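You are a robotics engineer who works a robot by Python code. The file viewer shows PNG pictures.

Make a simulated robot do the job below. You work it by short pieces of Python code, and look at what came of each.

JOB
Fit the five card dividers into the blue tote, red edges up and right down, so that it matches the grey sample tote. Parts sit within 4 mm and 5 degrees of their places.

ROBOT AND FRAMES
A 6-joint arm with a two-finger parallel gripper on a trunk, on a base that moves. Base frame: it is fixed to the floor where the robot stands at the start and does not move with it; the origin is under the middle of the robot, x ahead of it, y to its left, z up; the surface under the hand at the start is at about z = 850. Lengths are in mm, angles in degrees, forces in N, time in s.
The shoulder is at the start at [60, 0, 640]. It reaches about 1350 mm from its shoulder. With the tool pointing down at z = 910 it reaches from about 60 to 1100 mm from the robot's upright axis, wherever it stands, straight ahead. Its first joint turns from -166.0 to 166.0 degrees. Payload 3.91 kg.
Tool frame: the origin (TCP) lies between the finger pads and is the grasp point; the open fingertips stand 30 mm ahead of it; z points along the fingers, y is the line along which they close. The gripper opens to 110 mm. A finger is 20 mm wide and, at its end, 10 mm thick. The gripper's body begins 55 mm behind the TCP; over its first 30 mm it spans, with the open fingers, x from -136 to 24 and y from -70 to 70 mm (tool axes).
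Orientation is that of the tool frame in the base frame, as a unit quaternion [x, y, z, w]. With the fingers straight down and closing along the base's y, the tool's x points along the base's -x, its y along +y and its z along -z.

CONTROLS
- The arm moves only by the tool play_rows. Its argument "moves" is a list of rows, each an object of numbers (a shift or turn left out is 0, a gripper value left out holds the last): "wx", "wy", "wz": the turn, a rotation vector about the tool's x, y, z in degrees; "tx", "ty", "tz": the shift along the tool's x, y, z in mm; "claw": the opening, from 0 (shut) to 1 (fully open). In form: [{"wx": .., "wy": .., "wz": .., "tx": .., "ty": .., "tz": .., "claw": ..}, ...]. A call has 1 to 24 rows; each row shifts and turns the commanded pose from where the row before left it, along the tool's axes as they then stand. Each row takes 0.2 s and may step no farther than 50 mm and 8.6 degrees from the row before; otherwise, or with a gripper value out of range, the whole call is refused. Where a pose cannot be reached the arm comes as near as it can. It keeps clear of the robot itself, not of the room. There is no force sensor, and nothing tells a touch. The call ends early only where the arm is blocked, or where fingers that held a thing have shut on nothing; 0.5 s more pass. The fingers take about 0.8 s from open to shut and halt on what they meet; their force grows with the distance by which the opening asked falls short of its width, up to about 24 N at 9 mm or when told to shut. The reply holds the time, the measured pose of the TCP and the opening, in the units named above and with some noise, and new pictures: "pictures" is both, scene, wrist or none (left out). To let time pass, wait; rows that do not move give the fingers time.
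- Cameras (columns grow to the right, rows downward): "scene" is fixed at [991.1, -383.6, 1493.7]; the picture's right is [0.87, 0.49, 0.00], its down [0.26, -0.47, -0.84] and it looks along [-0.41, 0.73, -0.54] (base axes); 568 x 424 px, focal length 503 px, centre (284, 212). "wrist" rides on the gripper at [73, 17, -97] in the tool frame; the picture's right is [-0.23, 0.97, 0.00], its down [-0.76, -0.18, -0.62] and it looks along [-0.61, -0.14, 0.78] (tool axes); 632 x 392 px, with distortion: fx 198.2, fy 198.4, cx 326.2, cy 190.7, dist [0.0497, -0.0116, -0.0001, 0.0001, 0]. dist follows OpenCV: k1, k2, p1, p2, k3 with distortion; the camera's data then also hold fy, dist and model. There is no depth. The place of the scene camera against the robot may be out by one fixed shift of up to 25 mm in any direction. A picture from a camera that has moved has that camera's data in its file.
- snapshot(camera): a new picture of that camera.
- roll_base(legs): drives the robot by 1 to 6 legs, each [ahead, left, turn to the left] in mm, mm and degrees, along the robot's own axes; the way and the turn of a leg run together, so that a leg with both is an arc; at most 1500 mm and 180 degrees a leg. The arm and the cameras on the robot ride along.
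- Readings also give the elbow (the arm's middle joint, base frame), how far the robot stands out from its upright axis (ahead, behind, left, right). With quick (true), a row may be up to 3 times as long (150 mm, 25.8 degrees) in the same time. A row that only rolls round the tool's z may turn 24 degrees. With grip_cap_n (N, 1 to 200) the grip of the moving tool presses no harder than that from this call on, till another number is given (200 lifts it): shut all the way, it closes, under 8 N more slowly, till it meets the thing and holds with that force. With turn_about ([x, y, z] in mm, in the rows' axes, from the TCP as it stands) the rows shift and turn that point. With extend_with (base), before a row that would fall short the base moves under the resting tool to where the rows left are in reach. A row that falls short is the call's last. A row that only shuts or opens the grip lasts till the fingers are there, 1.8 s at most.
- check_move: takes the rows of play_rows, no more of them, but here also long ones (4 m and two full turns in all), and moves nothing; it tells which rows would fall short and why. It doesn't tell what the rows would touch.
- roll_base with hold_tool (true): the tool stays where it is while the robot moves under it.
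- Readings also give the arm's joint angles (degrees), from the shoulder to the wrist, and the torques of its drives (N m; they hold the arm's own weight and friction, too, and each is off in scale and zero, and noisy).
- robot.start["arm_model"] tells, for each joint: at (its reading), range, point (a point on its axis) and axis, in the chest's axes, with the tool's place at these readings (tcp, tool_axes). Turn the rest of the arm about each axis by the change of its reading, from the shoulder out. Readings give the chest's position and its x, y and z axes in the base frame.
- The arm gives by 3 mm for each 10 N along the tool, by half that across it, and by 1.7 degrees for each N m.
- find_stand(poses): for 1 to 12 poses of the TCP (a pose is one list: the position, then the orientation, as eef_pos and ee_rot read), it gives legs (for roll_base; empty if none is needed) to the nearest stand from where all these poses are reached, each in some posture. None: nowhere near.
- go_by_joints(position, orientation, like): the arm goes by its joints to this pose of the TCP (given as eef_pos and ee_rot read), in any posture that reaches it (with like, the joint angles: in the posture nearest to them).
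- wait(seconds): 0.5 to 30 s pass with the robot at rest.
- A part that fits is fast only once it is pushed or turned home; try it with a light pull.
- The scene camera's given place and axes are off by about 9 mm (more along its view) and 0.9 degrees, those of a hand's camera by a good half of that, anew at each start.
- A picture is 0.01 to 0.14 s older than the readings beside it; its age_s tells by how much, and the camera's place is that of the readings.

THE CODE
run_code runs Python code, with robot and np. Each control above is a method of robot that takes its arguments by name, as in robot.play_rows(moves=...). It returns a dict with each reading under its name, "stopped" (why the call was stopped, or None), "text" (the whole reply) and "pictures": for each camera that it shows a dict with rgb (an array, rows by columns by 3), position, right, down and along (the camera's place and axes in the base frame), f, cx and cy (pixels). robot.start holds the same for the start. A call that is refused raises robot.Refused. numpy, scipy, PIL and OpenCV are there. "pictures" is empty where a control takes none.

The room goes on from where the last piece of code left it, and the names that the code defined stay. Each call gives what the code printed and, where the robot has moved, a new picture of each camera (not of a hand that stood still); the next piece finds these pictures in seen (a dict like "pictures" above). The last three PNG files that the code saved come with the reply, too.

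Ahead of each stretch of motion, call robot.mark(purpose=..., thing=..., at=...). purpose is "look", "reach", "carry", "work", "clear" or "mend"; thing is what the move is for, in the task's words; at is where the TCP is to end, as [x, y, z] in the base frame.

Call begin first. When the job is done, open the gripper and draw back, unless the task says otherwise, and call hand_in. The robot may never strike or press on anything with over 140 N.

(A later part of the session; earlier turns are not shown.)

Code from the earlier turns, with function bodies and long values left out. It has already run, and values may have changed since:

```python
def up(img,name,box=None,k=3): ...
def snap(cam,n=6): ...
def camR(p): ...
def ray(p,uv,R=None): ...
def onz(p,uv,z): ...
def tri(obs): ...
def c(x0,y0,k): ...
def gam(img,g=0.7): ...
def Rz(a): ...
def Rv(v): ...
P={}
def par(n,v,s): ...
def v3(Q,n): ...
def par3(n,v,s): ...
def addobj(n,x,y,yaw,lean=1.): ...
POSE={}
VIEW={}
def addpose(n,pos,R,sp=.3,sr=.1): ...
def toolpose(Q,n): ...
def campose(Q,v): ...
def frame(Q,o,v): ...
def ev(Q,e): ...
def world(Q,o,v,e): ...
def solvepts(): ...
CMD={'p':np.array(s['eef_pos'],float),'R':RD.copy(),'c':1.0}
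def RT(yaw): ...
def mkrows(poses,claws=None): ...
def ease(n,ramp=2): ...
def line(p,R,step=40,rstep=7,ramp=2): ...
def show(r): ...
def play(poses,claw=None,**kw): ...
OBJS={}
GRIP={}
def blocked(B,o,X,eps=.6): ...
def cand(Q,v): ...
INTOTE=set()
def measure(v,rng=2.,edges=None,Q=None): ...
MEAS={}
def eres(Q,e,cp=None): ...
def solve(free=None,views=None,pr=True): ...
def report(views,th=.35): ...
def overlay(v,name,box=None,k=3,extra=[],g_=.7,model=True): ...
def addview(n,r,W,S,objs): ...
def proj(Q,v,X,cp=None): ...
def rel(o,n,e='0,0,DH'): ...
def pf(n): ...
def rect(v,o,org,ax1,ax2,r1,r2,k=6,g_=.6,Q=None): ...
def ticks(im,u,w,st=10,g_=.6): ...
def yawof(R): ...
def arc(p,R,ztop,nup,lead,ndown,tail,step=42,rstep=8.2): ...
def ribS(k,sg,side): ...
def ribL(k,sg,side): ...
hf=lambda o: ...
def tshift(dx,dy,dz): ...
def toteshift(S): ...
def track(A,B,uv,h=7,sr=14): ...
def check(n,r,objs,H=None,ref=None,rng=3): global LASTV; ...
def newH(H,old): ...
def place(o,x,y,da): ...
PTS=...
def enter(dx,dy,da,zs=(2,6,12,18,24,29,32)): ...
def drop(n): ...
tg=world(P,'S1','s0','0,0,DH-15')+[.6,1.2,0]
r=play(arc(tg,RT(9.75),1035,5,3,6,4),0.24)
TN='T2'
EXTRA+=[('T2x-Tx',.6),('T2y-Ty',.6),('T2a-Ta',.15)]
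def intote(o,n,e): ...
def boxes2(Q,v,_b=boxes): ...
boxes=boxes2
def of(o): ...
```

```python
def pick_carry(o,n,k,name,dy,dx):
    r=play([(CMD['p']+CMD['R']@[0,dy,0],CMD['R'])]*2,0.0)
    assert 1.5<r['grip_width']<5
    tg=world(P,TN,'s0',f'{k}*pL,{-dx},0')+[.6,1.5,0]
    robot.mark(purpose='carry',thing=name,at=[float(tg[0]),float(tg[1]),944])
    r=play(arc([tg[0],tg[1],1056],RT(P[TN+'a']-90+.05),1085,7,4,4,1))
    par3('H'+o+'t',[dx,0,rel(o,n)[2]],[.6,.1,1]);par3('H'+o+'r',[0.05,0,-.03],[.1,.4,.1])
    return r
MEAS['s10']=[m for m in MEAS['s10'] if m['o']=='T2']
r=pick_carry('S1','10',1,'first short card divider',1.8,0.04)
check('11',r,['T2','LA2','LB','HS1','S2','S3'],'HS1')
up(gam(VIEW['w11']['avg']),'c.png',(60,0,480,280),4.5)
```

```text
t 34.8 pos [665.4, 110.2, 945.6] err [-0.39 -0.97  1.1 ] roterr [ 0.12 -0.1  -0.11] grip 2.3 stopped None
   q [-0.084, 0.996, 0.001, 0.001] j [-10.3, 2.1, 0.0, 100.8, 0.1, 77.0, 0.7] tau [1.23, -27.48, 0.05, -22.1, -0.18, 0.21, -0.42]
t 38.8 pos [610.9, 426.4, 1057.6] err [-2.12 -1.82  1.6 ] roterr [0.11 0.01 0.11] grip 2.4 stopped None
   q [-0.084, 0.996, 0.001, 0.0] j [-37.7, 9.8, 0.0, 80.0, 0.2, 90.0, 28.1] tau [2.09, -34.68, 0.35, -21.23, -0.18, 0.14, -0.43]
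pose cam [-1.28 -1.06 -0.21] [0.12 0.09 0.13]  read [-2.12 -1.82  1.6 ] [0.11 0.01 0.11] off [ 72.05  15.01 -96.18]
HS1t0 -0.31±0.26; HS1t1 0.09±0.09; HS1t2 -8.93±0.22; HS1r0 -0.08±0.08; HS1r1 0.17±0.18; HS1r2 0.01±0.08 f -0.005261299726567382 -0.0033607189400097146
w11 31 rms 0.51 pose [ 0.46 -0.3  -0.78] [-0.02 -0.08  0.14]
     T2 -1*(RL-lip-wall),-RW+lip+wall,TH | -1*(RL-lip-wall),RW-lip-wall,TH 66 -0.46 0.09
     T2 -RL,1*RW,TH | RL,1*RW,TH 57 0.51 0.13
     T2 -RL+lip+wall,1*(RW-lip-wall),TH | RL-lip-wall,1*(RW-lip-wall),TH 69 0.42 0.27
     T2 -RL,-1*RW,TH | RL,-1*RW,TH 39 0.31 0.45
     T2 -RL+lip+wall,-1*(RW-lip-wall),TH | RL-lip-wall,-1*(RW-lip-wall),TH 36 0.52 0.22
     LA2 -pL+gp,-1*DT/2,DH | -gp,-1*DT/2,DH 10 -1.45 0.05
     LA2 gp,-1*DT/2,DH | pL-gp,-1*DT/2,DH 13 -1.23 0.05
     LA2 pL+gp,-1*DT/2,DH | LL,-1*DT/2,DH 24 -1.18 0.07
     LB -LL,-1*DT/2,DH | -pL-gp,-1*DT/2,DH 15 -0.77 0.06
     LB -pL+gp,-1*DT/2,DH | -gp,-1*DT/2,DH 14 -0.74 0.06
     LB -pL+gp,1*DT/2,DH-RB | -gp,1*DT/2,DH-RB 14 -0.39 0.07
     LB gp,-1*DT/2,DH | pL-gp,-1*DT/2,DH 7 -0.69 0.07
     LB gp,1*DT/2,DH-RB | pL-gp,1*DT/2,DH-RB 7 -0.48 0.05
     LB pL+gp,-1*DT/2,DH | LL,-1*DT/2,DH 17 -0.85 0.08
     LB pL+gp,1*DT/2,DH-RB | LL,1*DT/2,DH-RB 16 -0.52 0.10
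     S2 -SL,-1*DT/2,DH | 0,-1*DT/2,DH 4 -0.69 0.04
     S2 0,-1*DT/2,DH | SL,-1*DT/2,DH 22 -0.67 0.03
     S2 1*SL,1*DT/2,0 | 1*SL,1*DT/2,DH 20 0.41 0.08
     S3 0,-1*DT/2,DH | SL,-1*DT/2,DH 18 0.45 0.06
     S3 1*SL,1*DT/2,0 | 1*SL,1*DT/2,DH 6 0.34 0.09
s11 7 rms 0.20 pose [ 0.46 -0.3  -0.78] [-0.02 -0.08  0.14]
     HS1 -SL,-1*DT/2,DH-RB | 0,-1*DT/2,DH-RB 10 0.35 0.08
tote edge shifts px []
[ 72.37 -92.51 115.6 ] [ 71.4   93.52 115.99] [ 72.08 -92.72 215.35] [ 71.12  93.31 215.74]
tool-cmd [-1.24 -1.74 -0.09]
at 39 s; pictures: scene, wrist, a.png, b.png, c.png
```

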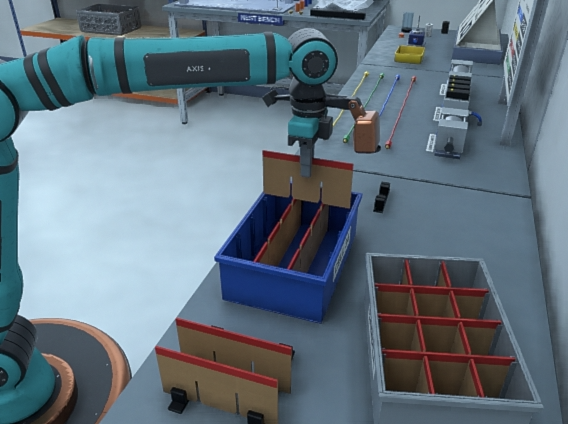

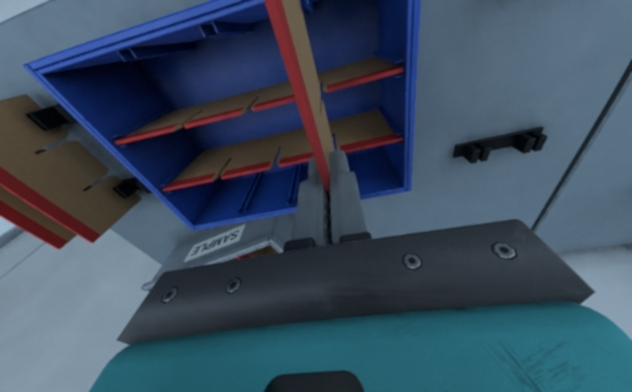

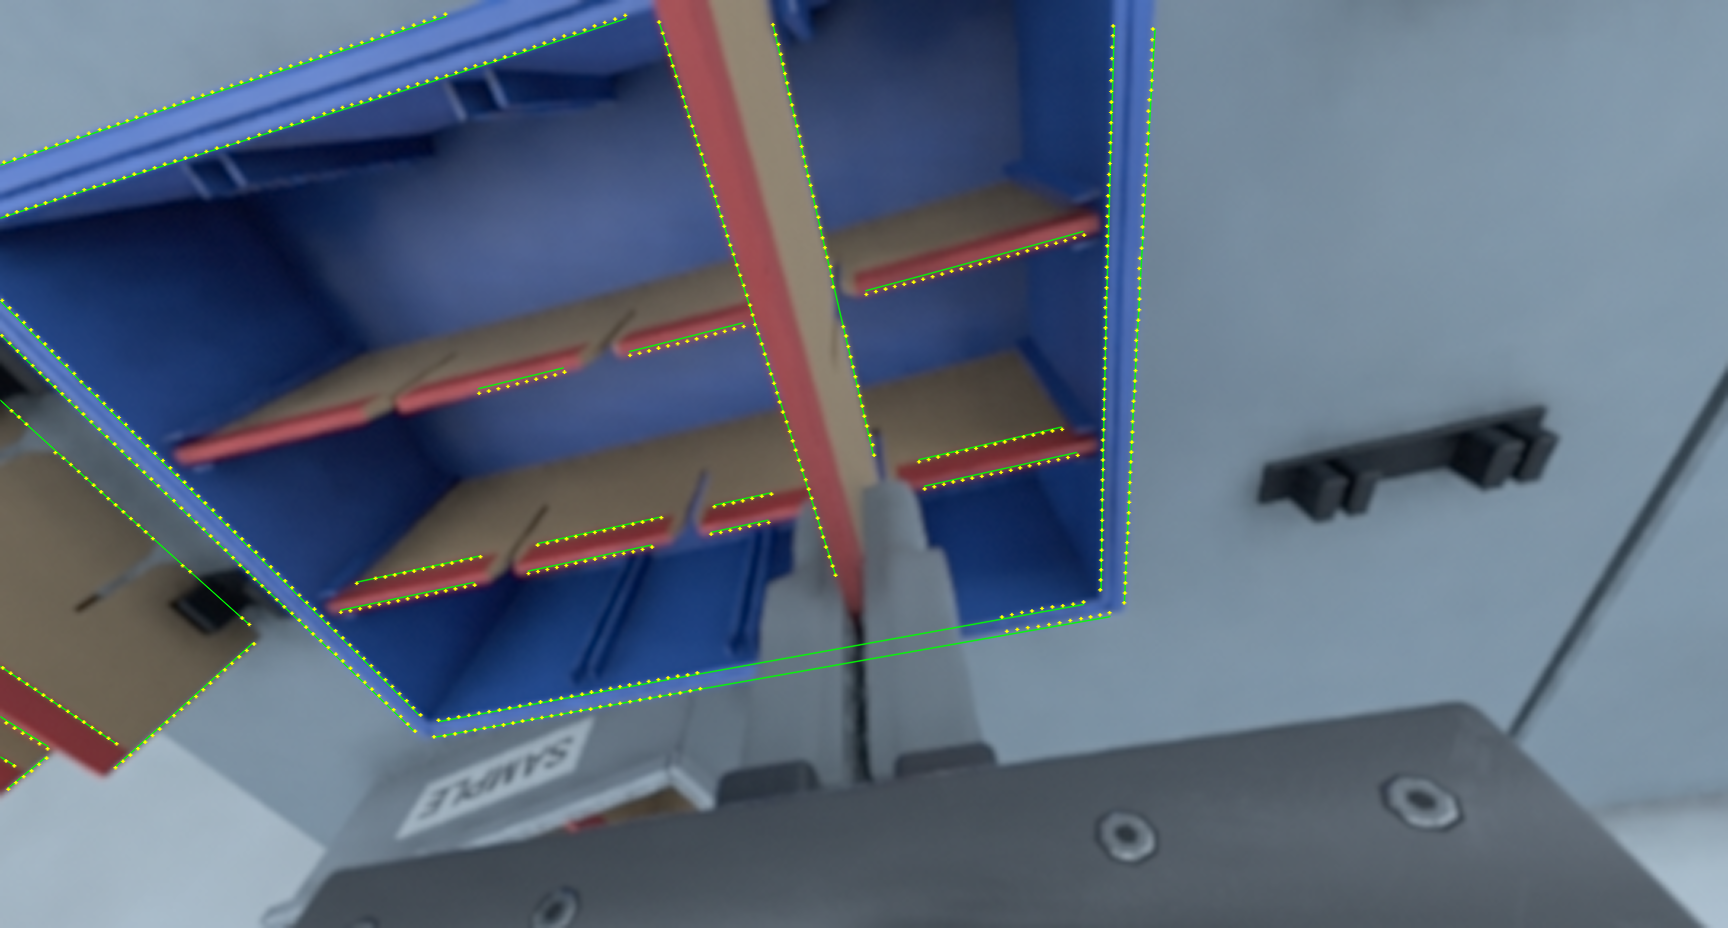

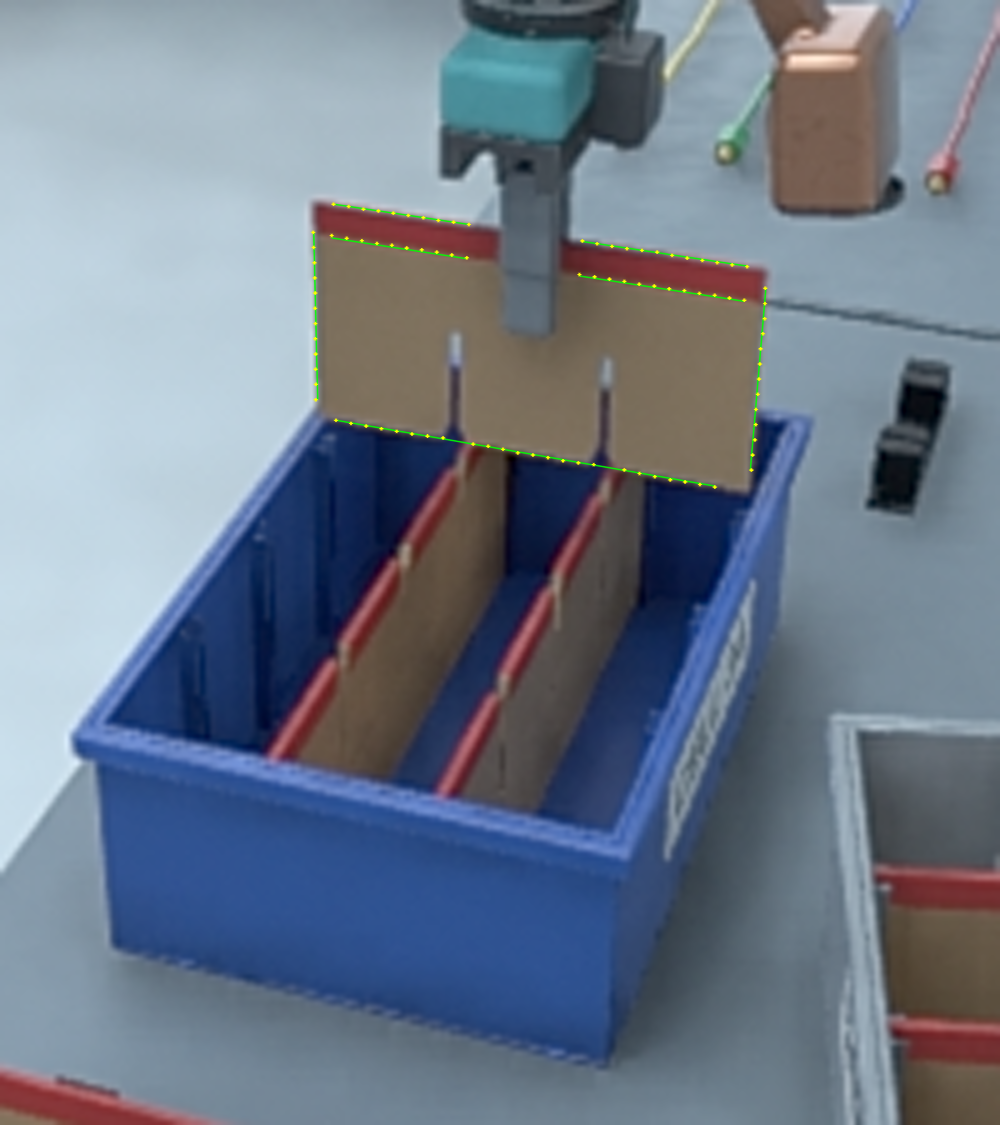

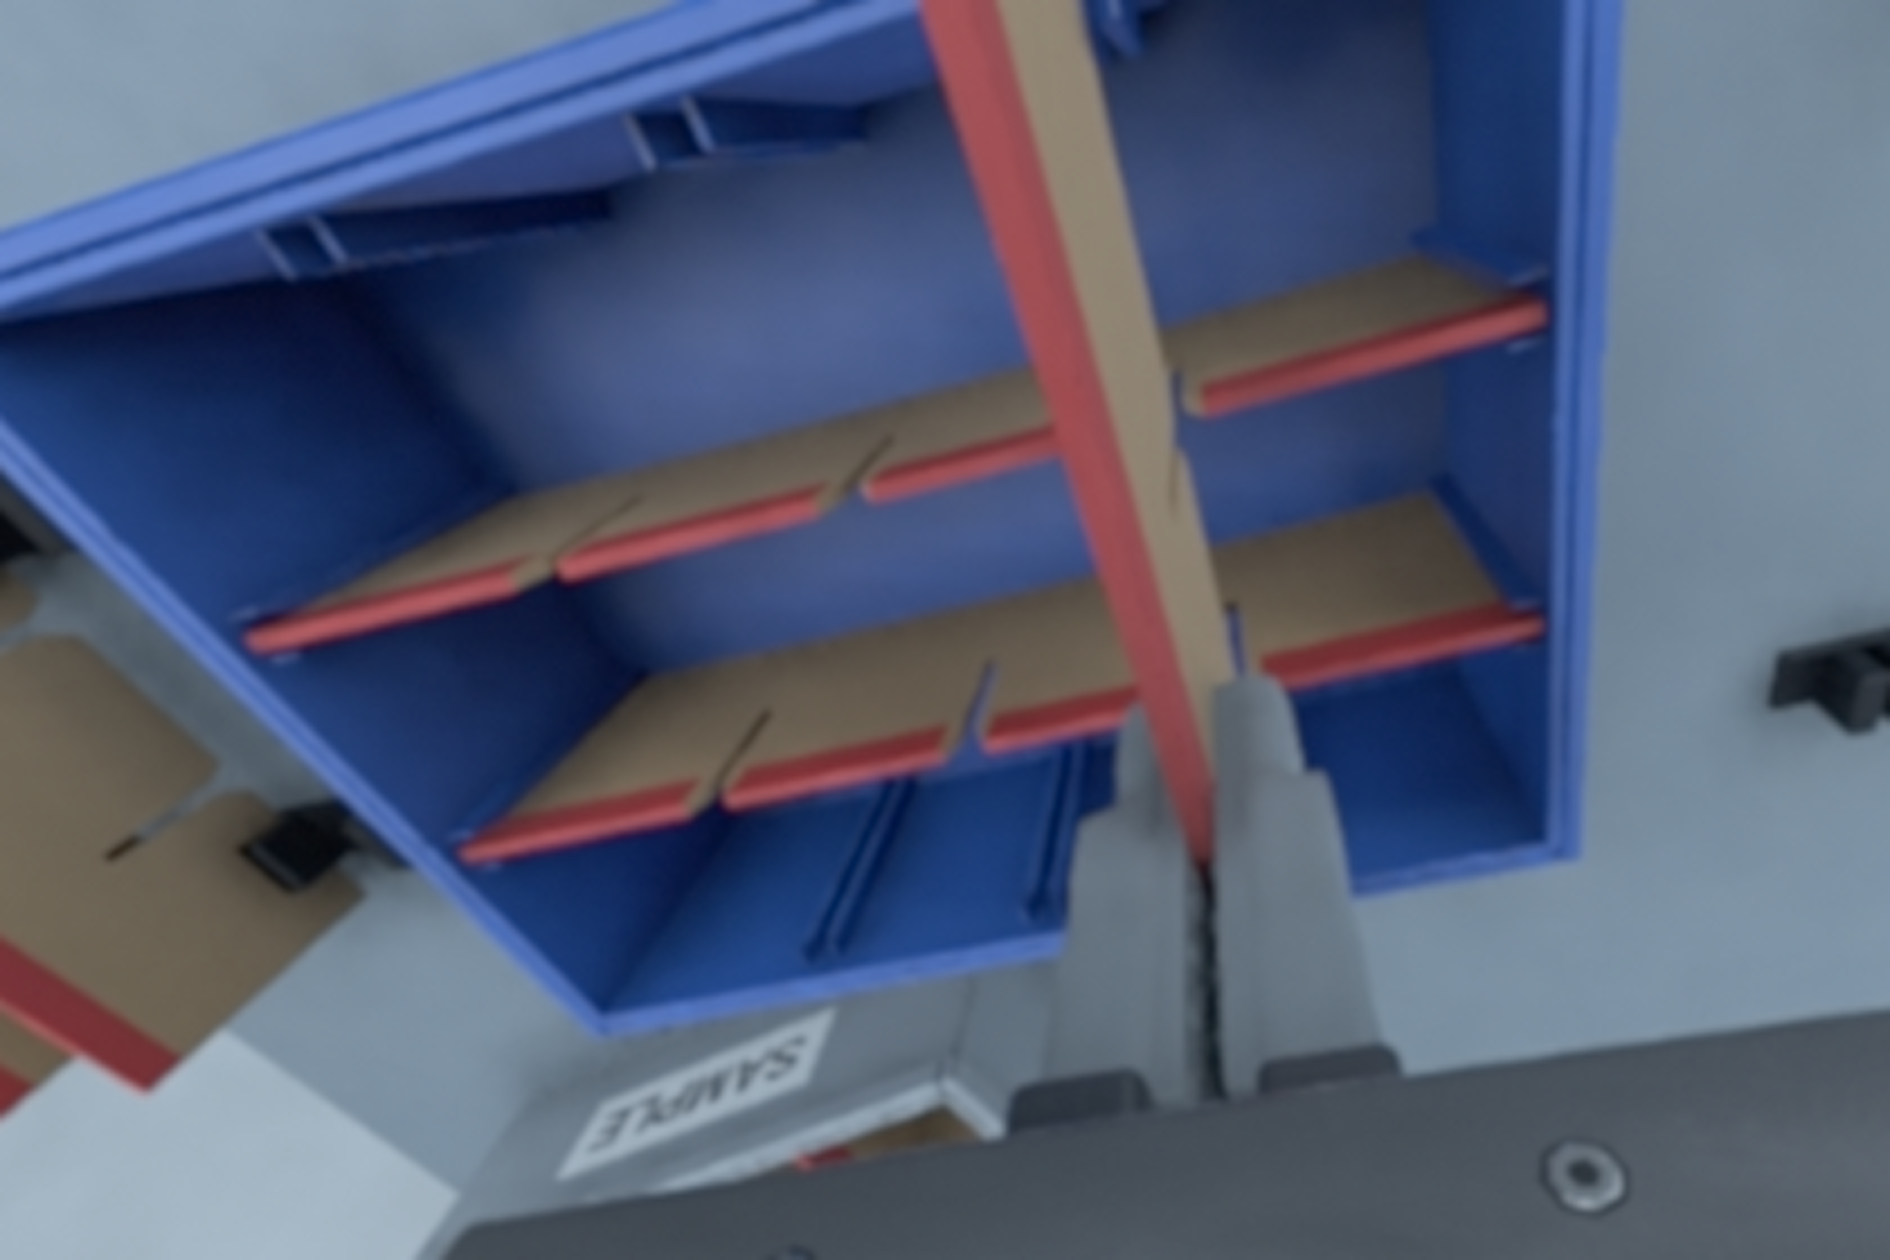

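```python
e=c(60,0,4.5)
PTS+=[('w11','T2',ribS(-1,-1,1),e(276,255),.4),('w11','T2',ribS(-1,1,1),e(329,240),.4),('w11','T2',ribS(0,-1,1),e(639,142),.4),('w11','T2',ribS(0,1,1),e(697,125),.4),
('w11','T2',ribL(1,1,1),e(1527,275),.5),('w11','T2',ribL(1,-1,1),e(1524,345),.5),('w11','T2',ribL(1,1,-1),e(247,614),.5),('w11','T2',ribL(1,-1,-1),e(287,657),.5),
('w11','LA2','pL+gp,0,DH',e(1203,403),.5),('w11','LA2','LL,0,DH',e(1545,316),.5),('w11','LA2','gp,0,DH',e(867,492),.5),('w11','LA2','-gp,0,DH',e(818,504),.5),('w11','LA2','-pL+gp,0,DH',e(560,571),.5),('w11','LA2','-pL-gp,0,DH',e(516,582),.5),('w11','LA2','-LL,0,DH',e(251,643),.5),
('w11','LB','LL,0,DH',e(1541,627),.5),('w11','LB','gp,0,DH',e(984,745),.5),('w11','LB','-gp,0,DH',e(947,753),.5),('w11','LB','-pL+gp,0,DH',e(724,801),.5),('w11','LB','-pL-gp,0,DH',e(690,808),.5),('w11','LB','-LL,0,DH',e(463,856),.5)]
def notband(m): return not(m['v'][0]=='s' and m['o'] in INTOTE and 'RB' in m['a'])
def used():
    skip=('HL1c','HL2c','p_5','p_9'); return [n for n in P if not n.startswith(skip)]
for v in MEAS: MEAS[v]=[m for m in MEAS[v] if notband(m)]
for it in range(2):
    MEAS['w11']=measure('w11',2 if it==0 else 1.5);MEAS['s11']=[m for m in measure('s11',1.5) if m['o'] in('T2','LA2','LB','HS1') and notband(m)]
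    if it==0: solve(pf('11')+hf('HS1')+of('T2')+of('LA2')+of('LB'),['w11','s11','w10'],pr=False)
    else: MEAS['w10']=measure('w10',2);solve(used())
report(['w11','s11','w10'])
print(*[intote('HS1','11',e_) for e_ in('SL,0,0','-SL,0,0','SL,0,DH','-SL,0,DH')],'tool-cmd',toolpose(P,'11')[0]-CMD['p'])
for o in('LA2','LB'): print(*[intote(o,'10',e_) for e_ in('LL,0,0','-LL,0,0','LL,0,DH','-LL,0,DH','pL,0,DH')])
```

```text
sct0 4.46±2.15; sct1 1.28±3.60; sct2 13.39±2.80; scr0 0.28±0.22; scr1 0.92±0.19; scr2 0.57±0.06; wct0 -0.35±0.33; wct1 -2.44±0.16; wct2 4.58±0.60; wcr0 -0.34±0.08; wcr1 -0.07±0.06; wcr2 0.60±0.06; zt 849.28±0.67; RL 153.48±0.32; RW 103.54±0.22; TH 107.40±0.31; lip 5.80±0.14; wall 2.87±0.13; fl 4.70±1.06; rimd 11.11±0.97; LL 143.12±0.32; SL 93.08±0.20; DH 99.78±0.30; DT 3.34±0.07; RB 13.61±0.10; pL 71.72±0.19; pS 63.93±0.31; fw 9.57±0.22; fz 29.71±0.37; dz 5.94±0.27; Tx 623.51±0.45; Ty 356.00±0.41; Ta 99.41±0.07; L1x 607.21±0.49; L1y 637.43±0.43; L1a 9.41±0.08; L1l -0.01±0.09; L2x 595.82±0.53; L2y 706.79±0.52; L2a 9.52±0.09; L2l 0.16±0.08; S1x 664.71±0.61; S1y 108.88±0.78; S1a 9.57±0.10; S1l -0.11±0.11; S2x 674.60±0.65; S2y 49.58±0.88; S2a 9.40±0.12; S2l 0.03±0.12; S3x 684.43±0.71; S3y -9.34±1.02; S3a 9.47±0.13; S3l 0.08±0.22; gp 6.03±0.04; wcx 0.07±0.22; wcy 0.40±0.37; scx 0.61±1.61; scy -1.21±1.95; HL1t0 -1.25±0.31; HL1t1 -0.14±0.13; HL1t2 -8.48±0.71; HL1r0 0.08±0.08; HL1r1 0.30±0.32; HL1r2 0.01±0.08; rt 5.40±0.08; rd 8.25±0.25; RZ 102.20±0.37; fo 0.59±0.24; HL1bt0 -1.27±0.31; HL1bt1 -0.10±0.09; HL1bt2 -9.24±0.69; HL1br0 0.14±0.07; HL1br1 -0.02±0.35; HL1br2 -0.10±0.10; LAx 593.38±0.84; LAy 351.12±0.50; LAa 99.29±0.09; LAl -0.40±0.46; LAz -0.12±0.83; HL2t0 1.51±0.31; HL2t1 -0.05±0.10; HL2t2 -7.79±0.77; HL2r0 0.06±0.07; HL2r1 0.12±0.37; HL2r2 -0.07±0.09;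 HL2bt0 1.50±0.31; HL2bt1 -0.03±0.09; HL2bt2 -7.85±0.74; HL2br0 0.07±0.07; HL2br1 -0.18±0.40; HL2br2 -0.11±0.08; LBx 654.51±0.90; LBy 361.61±0.56; LBa 99.37±0.09; LBl 0.39±0.50; LBz -1.16±0.25; T2x 623.83±0.45; T2y 355.98±0.43; T2a 99.49±0.07; LA2x 592.70±0.78; LA2y 351.19±0.51; LA2a 99.43±0.08; LA2l 0.15±0.43; LA2z -0.87±0.34; HS1t0 -0.12±0.37; HS1t1 0.04±0.09; HS1t2 -8.67±0.52; HS1r0 -0.06±0.09; HS1r1 0.22±0.19; HS1r2 -0.00±0.08 f -0.0027824540963189816 -0.00244170634017643
w11 32 rms 0.22 pose [ 0.69 -0.58 -0.25] [ 0.06 -0.09  0.04]
     LA2 -LL,-1*DT/2,DH | -pL-gp,-1*DT/2,DH 18 -0.35 0.06
     LB -LL,-1*DT/2,DH | -pL-gp,-1*DT/2,DH 15 -0.49 0.05
     S2 -SL,-1*DT/2,DH | 0,-1*DT/2,DH 4 -0.52 0.04
     S2 0,-1*DT/2,DH | SL,-1*DT/2,DH 22 -0.56 0.05
     S3 0,-1*DT/2,DH | SL,-1*DT/2,DH 18 0.65 0.08
    pt ('LA2', 'pL+gp,0,DH') [0.2 1.2]
    pt ('LA2', '-gp,0,DH') [-0.5   1.07]
    pt ('LA2', '-pL-gp,0,DH') [-1.08  0.27]
    pt ('LB', '-gp,0,DH') [-1.19  0.98]
    pt ('LB', '-pL-gp,0,DH') [-0.96  0.64]
s11 19 rms 0.19 pose [ 0.69 -0.58 -0.25] [ 0.06 -0.09  0.04]
w10 24 rms 0.19 pose [ 0.25 -1.29 -0.03] [-0.08  0.05  0.01]
     LB -LL,1*DT/2,DH-RB | -pL-gp,1*DT/2,DH-RB 25 0.40 0.08
     S1 0,-1*DT/2,DH | SL,-1*DT/2,DH 12 0.41 0.07
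[ 71.94 -92.87 115.81] [ 71.3   93.28 116.32] [ 71.54 -93.14 215.59] [ 70.89  93.01 216.09] tool-cmd [-1.01 -2.02  0.45]
[143.54  31.34   5.06] [-142.71   31.64    5.06] [143.54  31.08 104.84] [-142.71   31.38  104.84] [ 72.13  31.15 104.84]
[143.62 -31.5    4.78] [-142.62  -30.89    4.78] [143.62 -32.18 104.55] [-142.63  -31.57  104.55] [ 72.21 -32.02 104.55]
at 39 s; pictures: none, as the robot has not moved
```

```python
SREF=VIEW['s11']
def toteshift(S):
    VIEW['s0b']=S;OBJS['s0b']=OBJS[LASTV];POSE['0b']=POSE[LASTV[1:]];GRIP['0b']=GRIP[LASTV[1:]]
    Q=dict(P);Q.update({k:0 for k in pf('0b')})
    ms=[m for m in measure('s0b',2,Q=Q) if m['o'][0]=='T']
    VIEW['s0b']=SREF; m0={(m['a'],m['b']):m for m in measure('s0b',2,Q=Q) if m['o'][0]=='T'}
    print('tote edge shifts px',np.array([eres(Q,m).mean()-eres(Q,m0[m['a'],m['b']]).mean() for m in ms if (m['a'],m['b']) in m0]))
    del VIEW['s0b']
r=enter(.4,-.2,-.12,(2,6,11,16,21,26,30))
newH('HS1b','HS1')
check('12',r,['T2','LA2','LB','HS1b','S2','S3'],'HS1b')
```

```text
t 40.6 pos [612.9, 427.3, 1027.1] err [-0.25 -1.35  1.1 ] roterr [0.11 0.01 0.23] grip 2.4 stopped None
   q [-0.084, 0.996, 0.001, 0.0] j [-37.7, 9.7, 0.0, 83.1, 0.2, 87.0, 28.0] tau [1.77, -35.06, 0.55, -21.48, -0.25, 0.16, -0.36]
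pose cam [ 0.76 -1.71  1.44] [0.1  0.04 0.18]  read [-0.25 -1.35  1.1 ] [0.11 0.01 0.23] off [ 72.07  13.88 -98.34]
HS1bt0 -0.23±0.27; HS1bt1 0.03±0.07; HS1bt2 -8.69±0.22; HS1br0 -0.07±0.06; HS1br1 0.23±0.20; HS1br2 -0.00±0.07 f -0.0027824540963189816 -0.00244170634017643
w12 28 rms 0.21 pose [-0.43 -0.77 -0.28] [ 0.08 -0.07  0.05]
     LB -LL,-1*DT/2,DH | -pL-gp,-1*DT/2,DH 16 -0.39 0.07
     S2 0,-1*DT/2,DH | SL,-1*DT/2,DH 18 -0.59 0.07
     S3 0,-1*DT/2,DH | SL,-1*DT/2,DH 10 0.59 0.05
s12 7 rms 0.25 pose [-0.43 -0.77 -0.28] [ 0.08 -0.07  0.05]
     HS1b -SL,-1*DT/2,DH-RB | 0,-1*DT/2,DH-RB 10 0.35 0.05
     HS1b 1*SL,1*DT/2,0 | 1*SL,1*DT/2,DH 9 -0.23 0.36
tote edge shifts px [ 0.   -0.    0.    0.01  0.01  0.  ]
[ 71.91 -93.96  86.38] [71.33 92.19 86.87] [ 71.48 -94.22 186.16] [ 70.91  91.93 186.64]
tool-cmd [-0.18 -2.3   0.99]
at 41 s; pictures: scene, wrist, a.png, b.png
```

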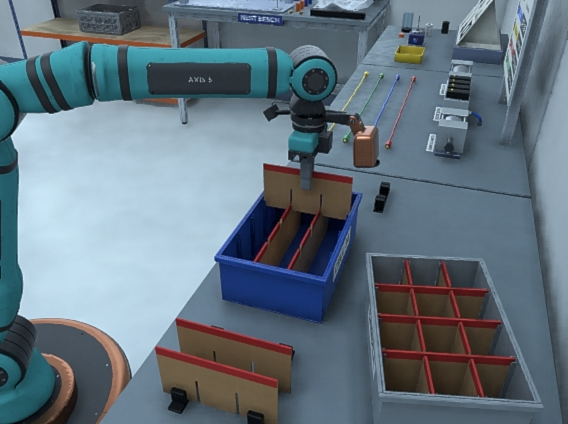

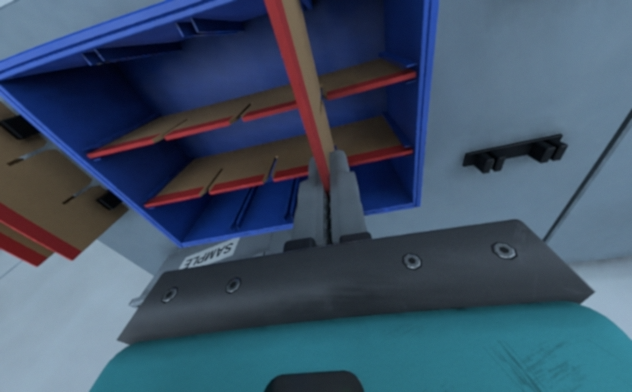

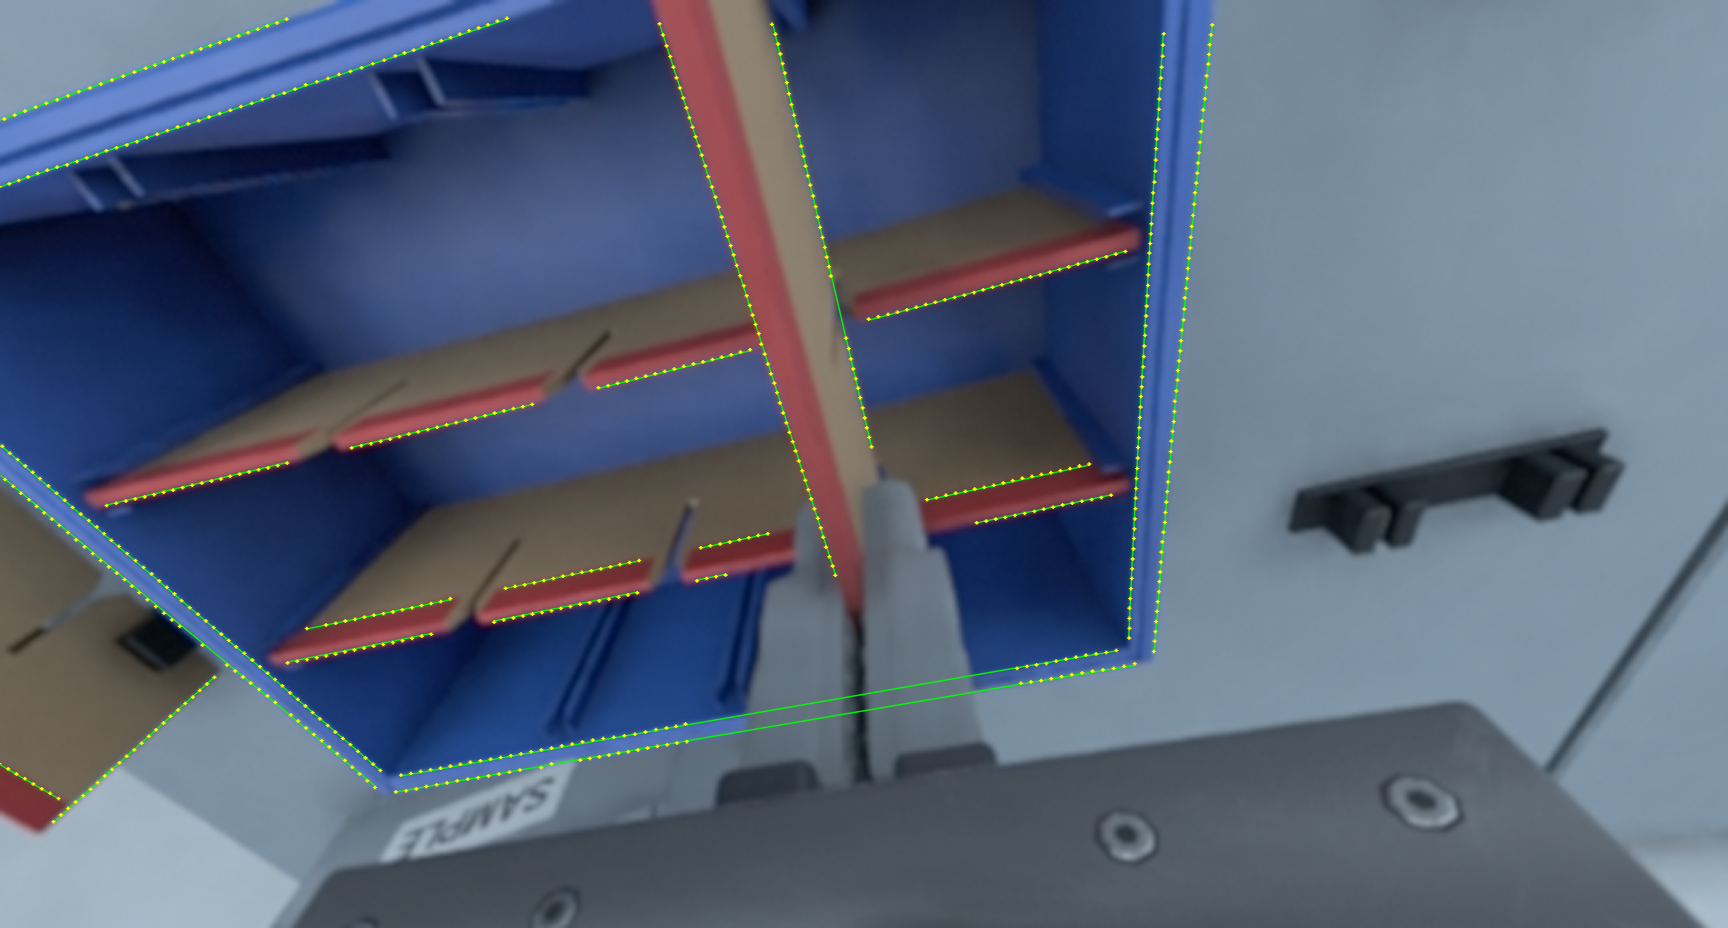

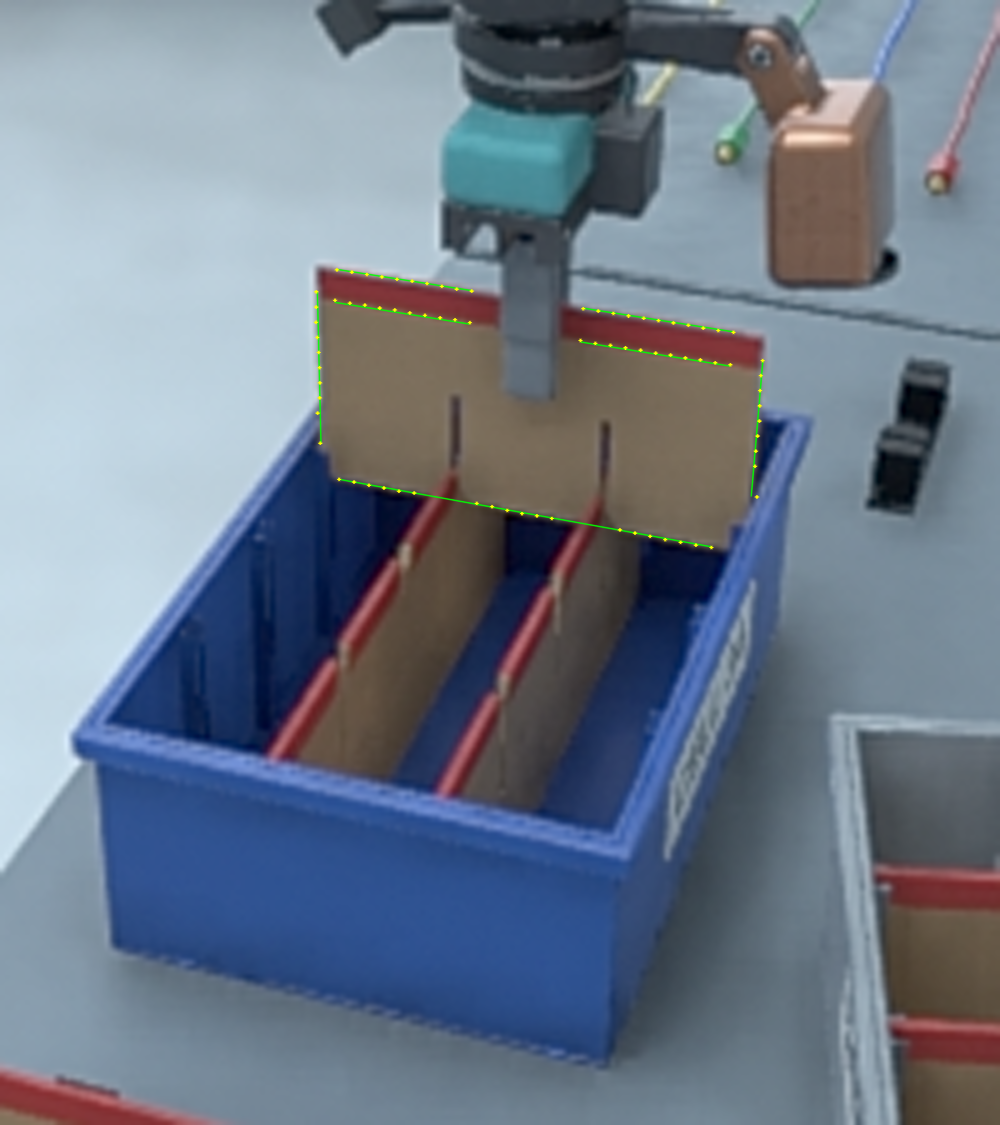

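```python
def home(dx,dy,dz,name,da=0):
    tg=tshift(dx,dy,-dz)
    robot.mark(purpose='work',thing=name,at=[float(x) for x in tg])
    ps=line(tg,Rz(da)@CMD['R'],step=11,ramp=3)
    return play([(np.r_[tg[:2],q[2]],R) for q,R in ps])
r=home(.2,.7,84.8,'first short card divider')
newH('HS1c','HS1');INTOTE.add('HS1c')
check('13',r,['T2','LA2','LB','HS1c','S2','S3'],'HS1c')
```

```text
t 43.2 pos [612.2, 427.2, 945.3] err [-0.22 -1.53  4.1 ] roterr [0.11 0.01 0.23] grip 2.4 stopped None
   q [-0.084, 0.996, 0.001, 0.0] j [-37.7, 10.0, 0.0, 91.4, 0.1, 78.3, 28.1] tau [1.4, -32.6, 0.08, -20.18, -0.13, 0.3, -0.39]
pose cam [-0.56 -1.1   2.98] [0.12 0.01 0.23]  read [-0.22 -1.53  4.1 ] [0.11 0.01 0.23] off [ 73.26  14.88 -96.88]
HS1ct0 -0.12±3.00; HS1ct1 0.09±0.09; HS1ct2 -9.76±0.31; HS1cr0 -0.05±0.10; HS1cr1 -0.18±0.26; HS1cr2 0.04±0.08 f -0.0027824540963189816 -0.00244170634017643
w13 23 rms 0.41 pose [ 0.75 -1.24 -0.03] [ 0.15  0.33 -0.06]
     T2 1*RL,-RW,TH | 1*RL,RW,TH 65 0.52 0.30
     T2 1*(RL-lip-wall),-RW+lip+wall,TH | 1*(RL-lip-wall),RW-lip-wall,TH 61 -0.45 0.22
     T2 -1*RL,-RW,TH | -1*RL,RW,TH 25 -0.33 0.12
     LA2 gp,1*DT/2,DH-RB | pL-gp,1*DT/2,DH-RB 33 0.40 0.08
     LA2 pL+gp,1*DT/2,DH-RB | LL,1*DT/2,DH-RB 41 0.69 0.14
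     LB -pL+gp,-1*DT/2,DH | -gp,-1*DT/2,DH 23 -0.45 0.04
     LB gp,-1*DT/2,DH | pL-gp,-1*DT/2,DH 6 -0.45 0.04
     LB pL+gp,-1*DT/2,DH | LL,-1*DT/2,DH 24 -0.89 0.06
s13 4 rms 0.26 pose [ 0.75 -1.24 -0.03] [ 0.15  0.33 -0.06]
tote edge shifts px [-0.    0.   -0.    0.02  0.02  0.  ]
[ 71.8  -93.7    5.24] [71.66 92.45  5.6 ] [ 71.15 -93.9  105.01] [ 71.01  92.26 105.37]
tool-cmd [ 0.36 -2.56  3.51]
at 43 s; pictures: scene, wrist, a.png, b.png
```

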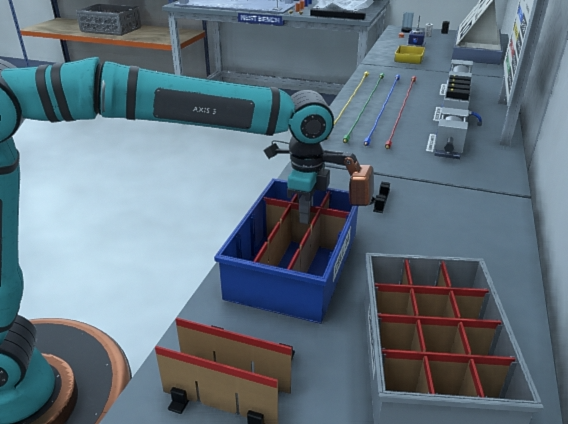

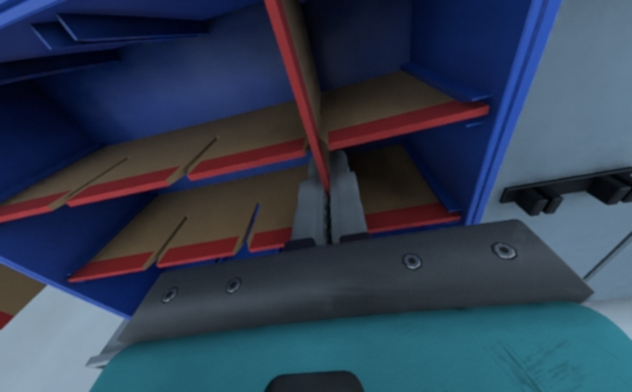

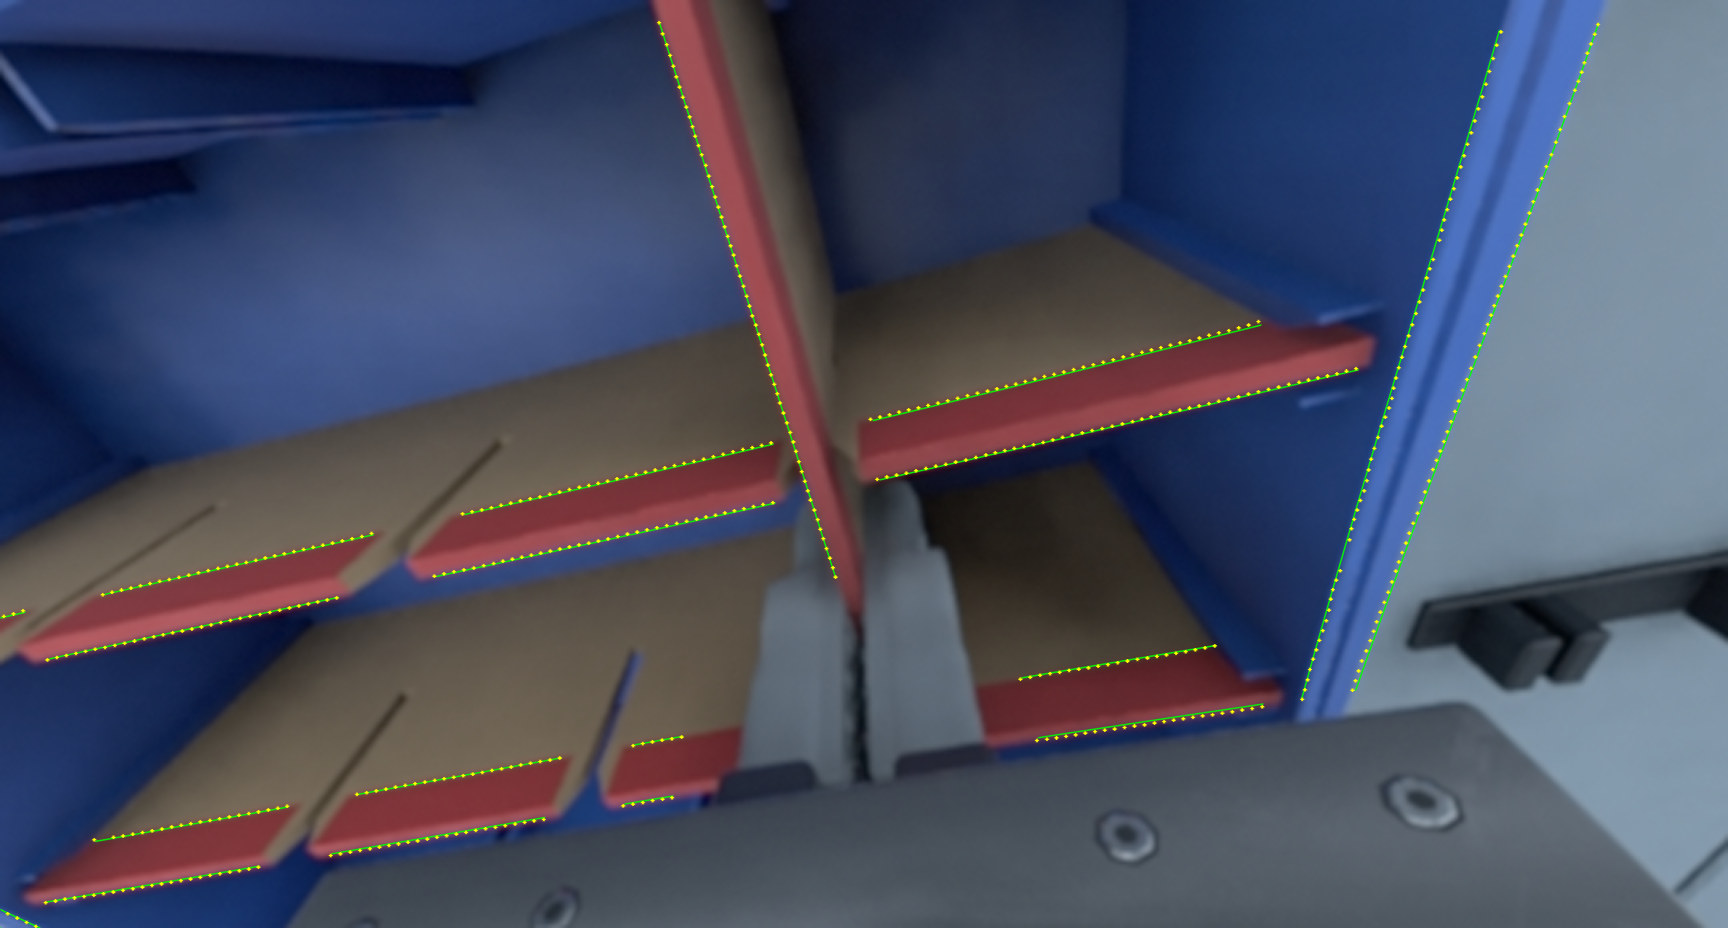

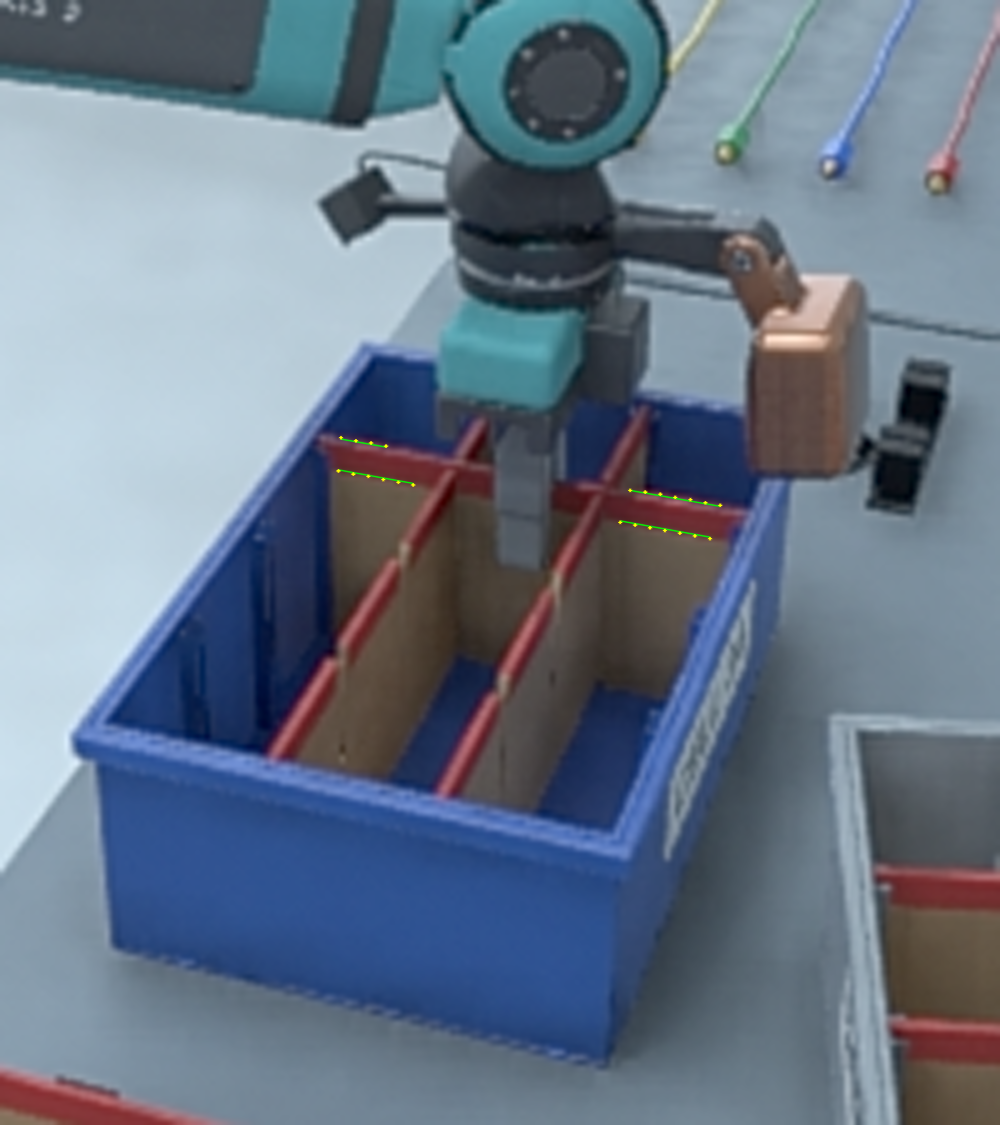

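```python
drop('13')
def next_pick(o,old,name):
    robot.mark(purpose='clear',thing=old,at=[float(CMD['p'][0]),float(CMD['p'][1]),1030])
    r=play([(CMD['p']+[0,0,2.5],CMD['R'])]*2,0.24)
    tg=world(P,o,'s0','0,0,DH-15')+[.7,2.0,0];tg[2]=944.5
    robot.mark(purpose='reach',thing=name,at=[float(x) for x in tg])
    return play(arc(tg,RT(P[o+'a']+.05),1030,5,3,6,4),0.24)
r=next_pick('S2','first short card divider','second short card divider')
place('SA',P['pL'],0,-90)
check('14',r,['T2','LA2','LB','SA','S2','S3'],rng=4)
print(rel('S2','14'),rel('S2','14','SL,0,0'),rel('S2','14','-SL,0,0'))
```

```text
t 43.9 pos [613.3, 427.7, 945.1] err [ 0.88 -1.03  1.4 ] roterr [-0.01  0.11 -0.35] grip 26.3 stopped None
   q [-0.079, 0.997, 0.0, -0.001] j [-37.8, 10.1, 0.0, 91.2, 0.0, 78.6, 28.7] tau [2.18, -35.43, -0.15, -21.24, -0.19, 0.26, -0.43]
t 48.8 pos [674.9, 48.6, 946.0] err [-0.41 -2.93  1.5 ] roterr [ 0.1   0.12 -0.39] grip 26.3 stopped None
   q [-0.079, 0.997, 0.001, -0.001] j [-4.6, 2.3, 0.0, 100.7, 0.1, 77.0, -4.5] tau [1.8, -26.82, 0.75, -21.65, -0.21, 0.15, -0.35]
pose cam [-0.32 -1.11  0.35] [ 0.05  0.04 -0.35]  read [-0.41 -2.93  1.5 ] [ 0.1   0.12 -0.39] off [ 72.62  16.18 -96.85]
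 f -0.0027824540963189816 -0.00244170634017643
w14 14 rms 0.30 pose [-0.48 -0.59 -0.22] [-0.01 -0.03  0.11]
     S2 0,-1*DT/2,DH | SL,-1*DT/2,DH 11 0.76 0.08
     S3 -SL,1*DT/2,0 | SL,1*DT/2,0 40 -0.64 0.16
tote edge shifts px [-0.04  0.  ]
tool-cmd [-0.84 -2.62  0.71]
[-0.23  0.59 -9.78] [-93.38   0.84  89.92] [92.77  0.19 90.06]
at 49 s; pictures: scene, wrist, a.png, b.png
```

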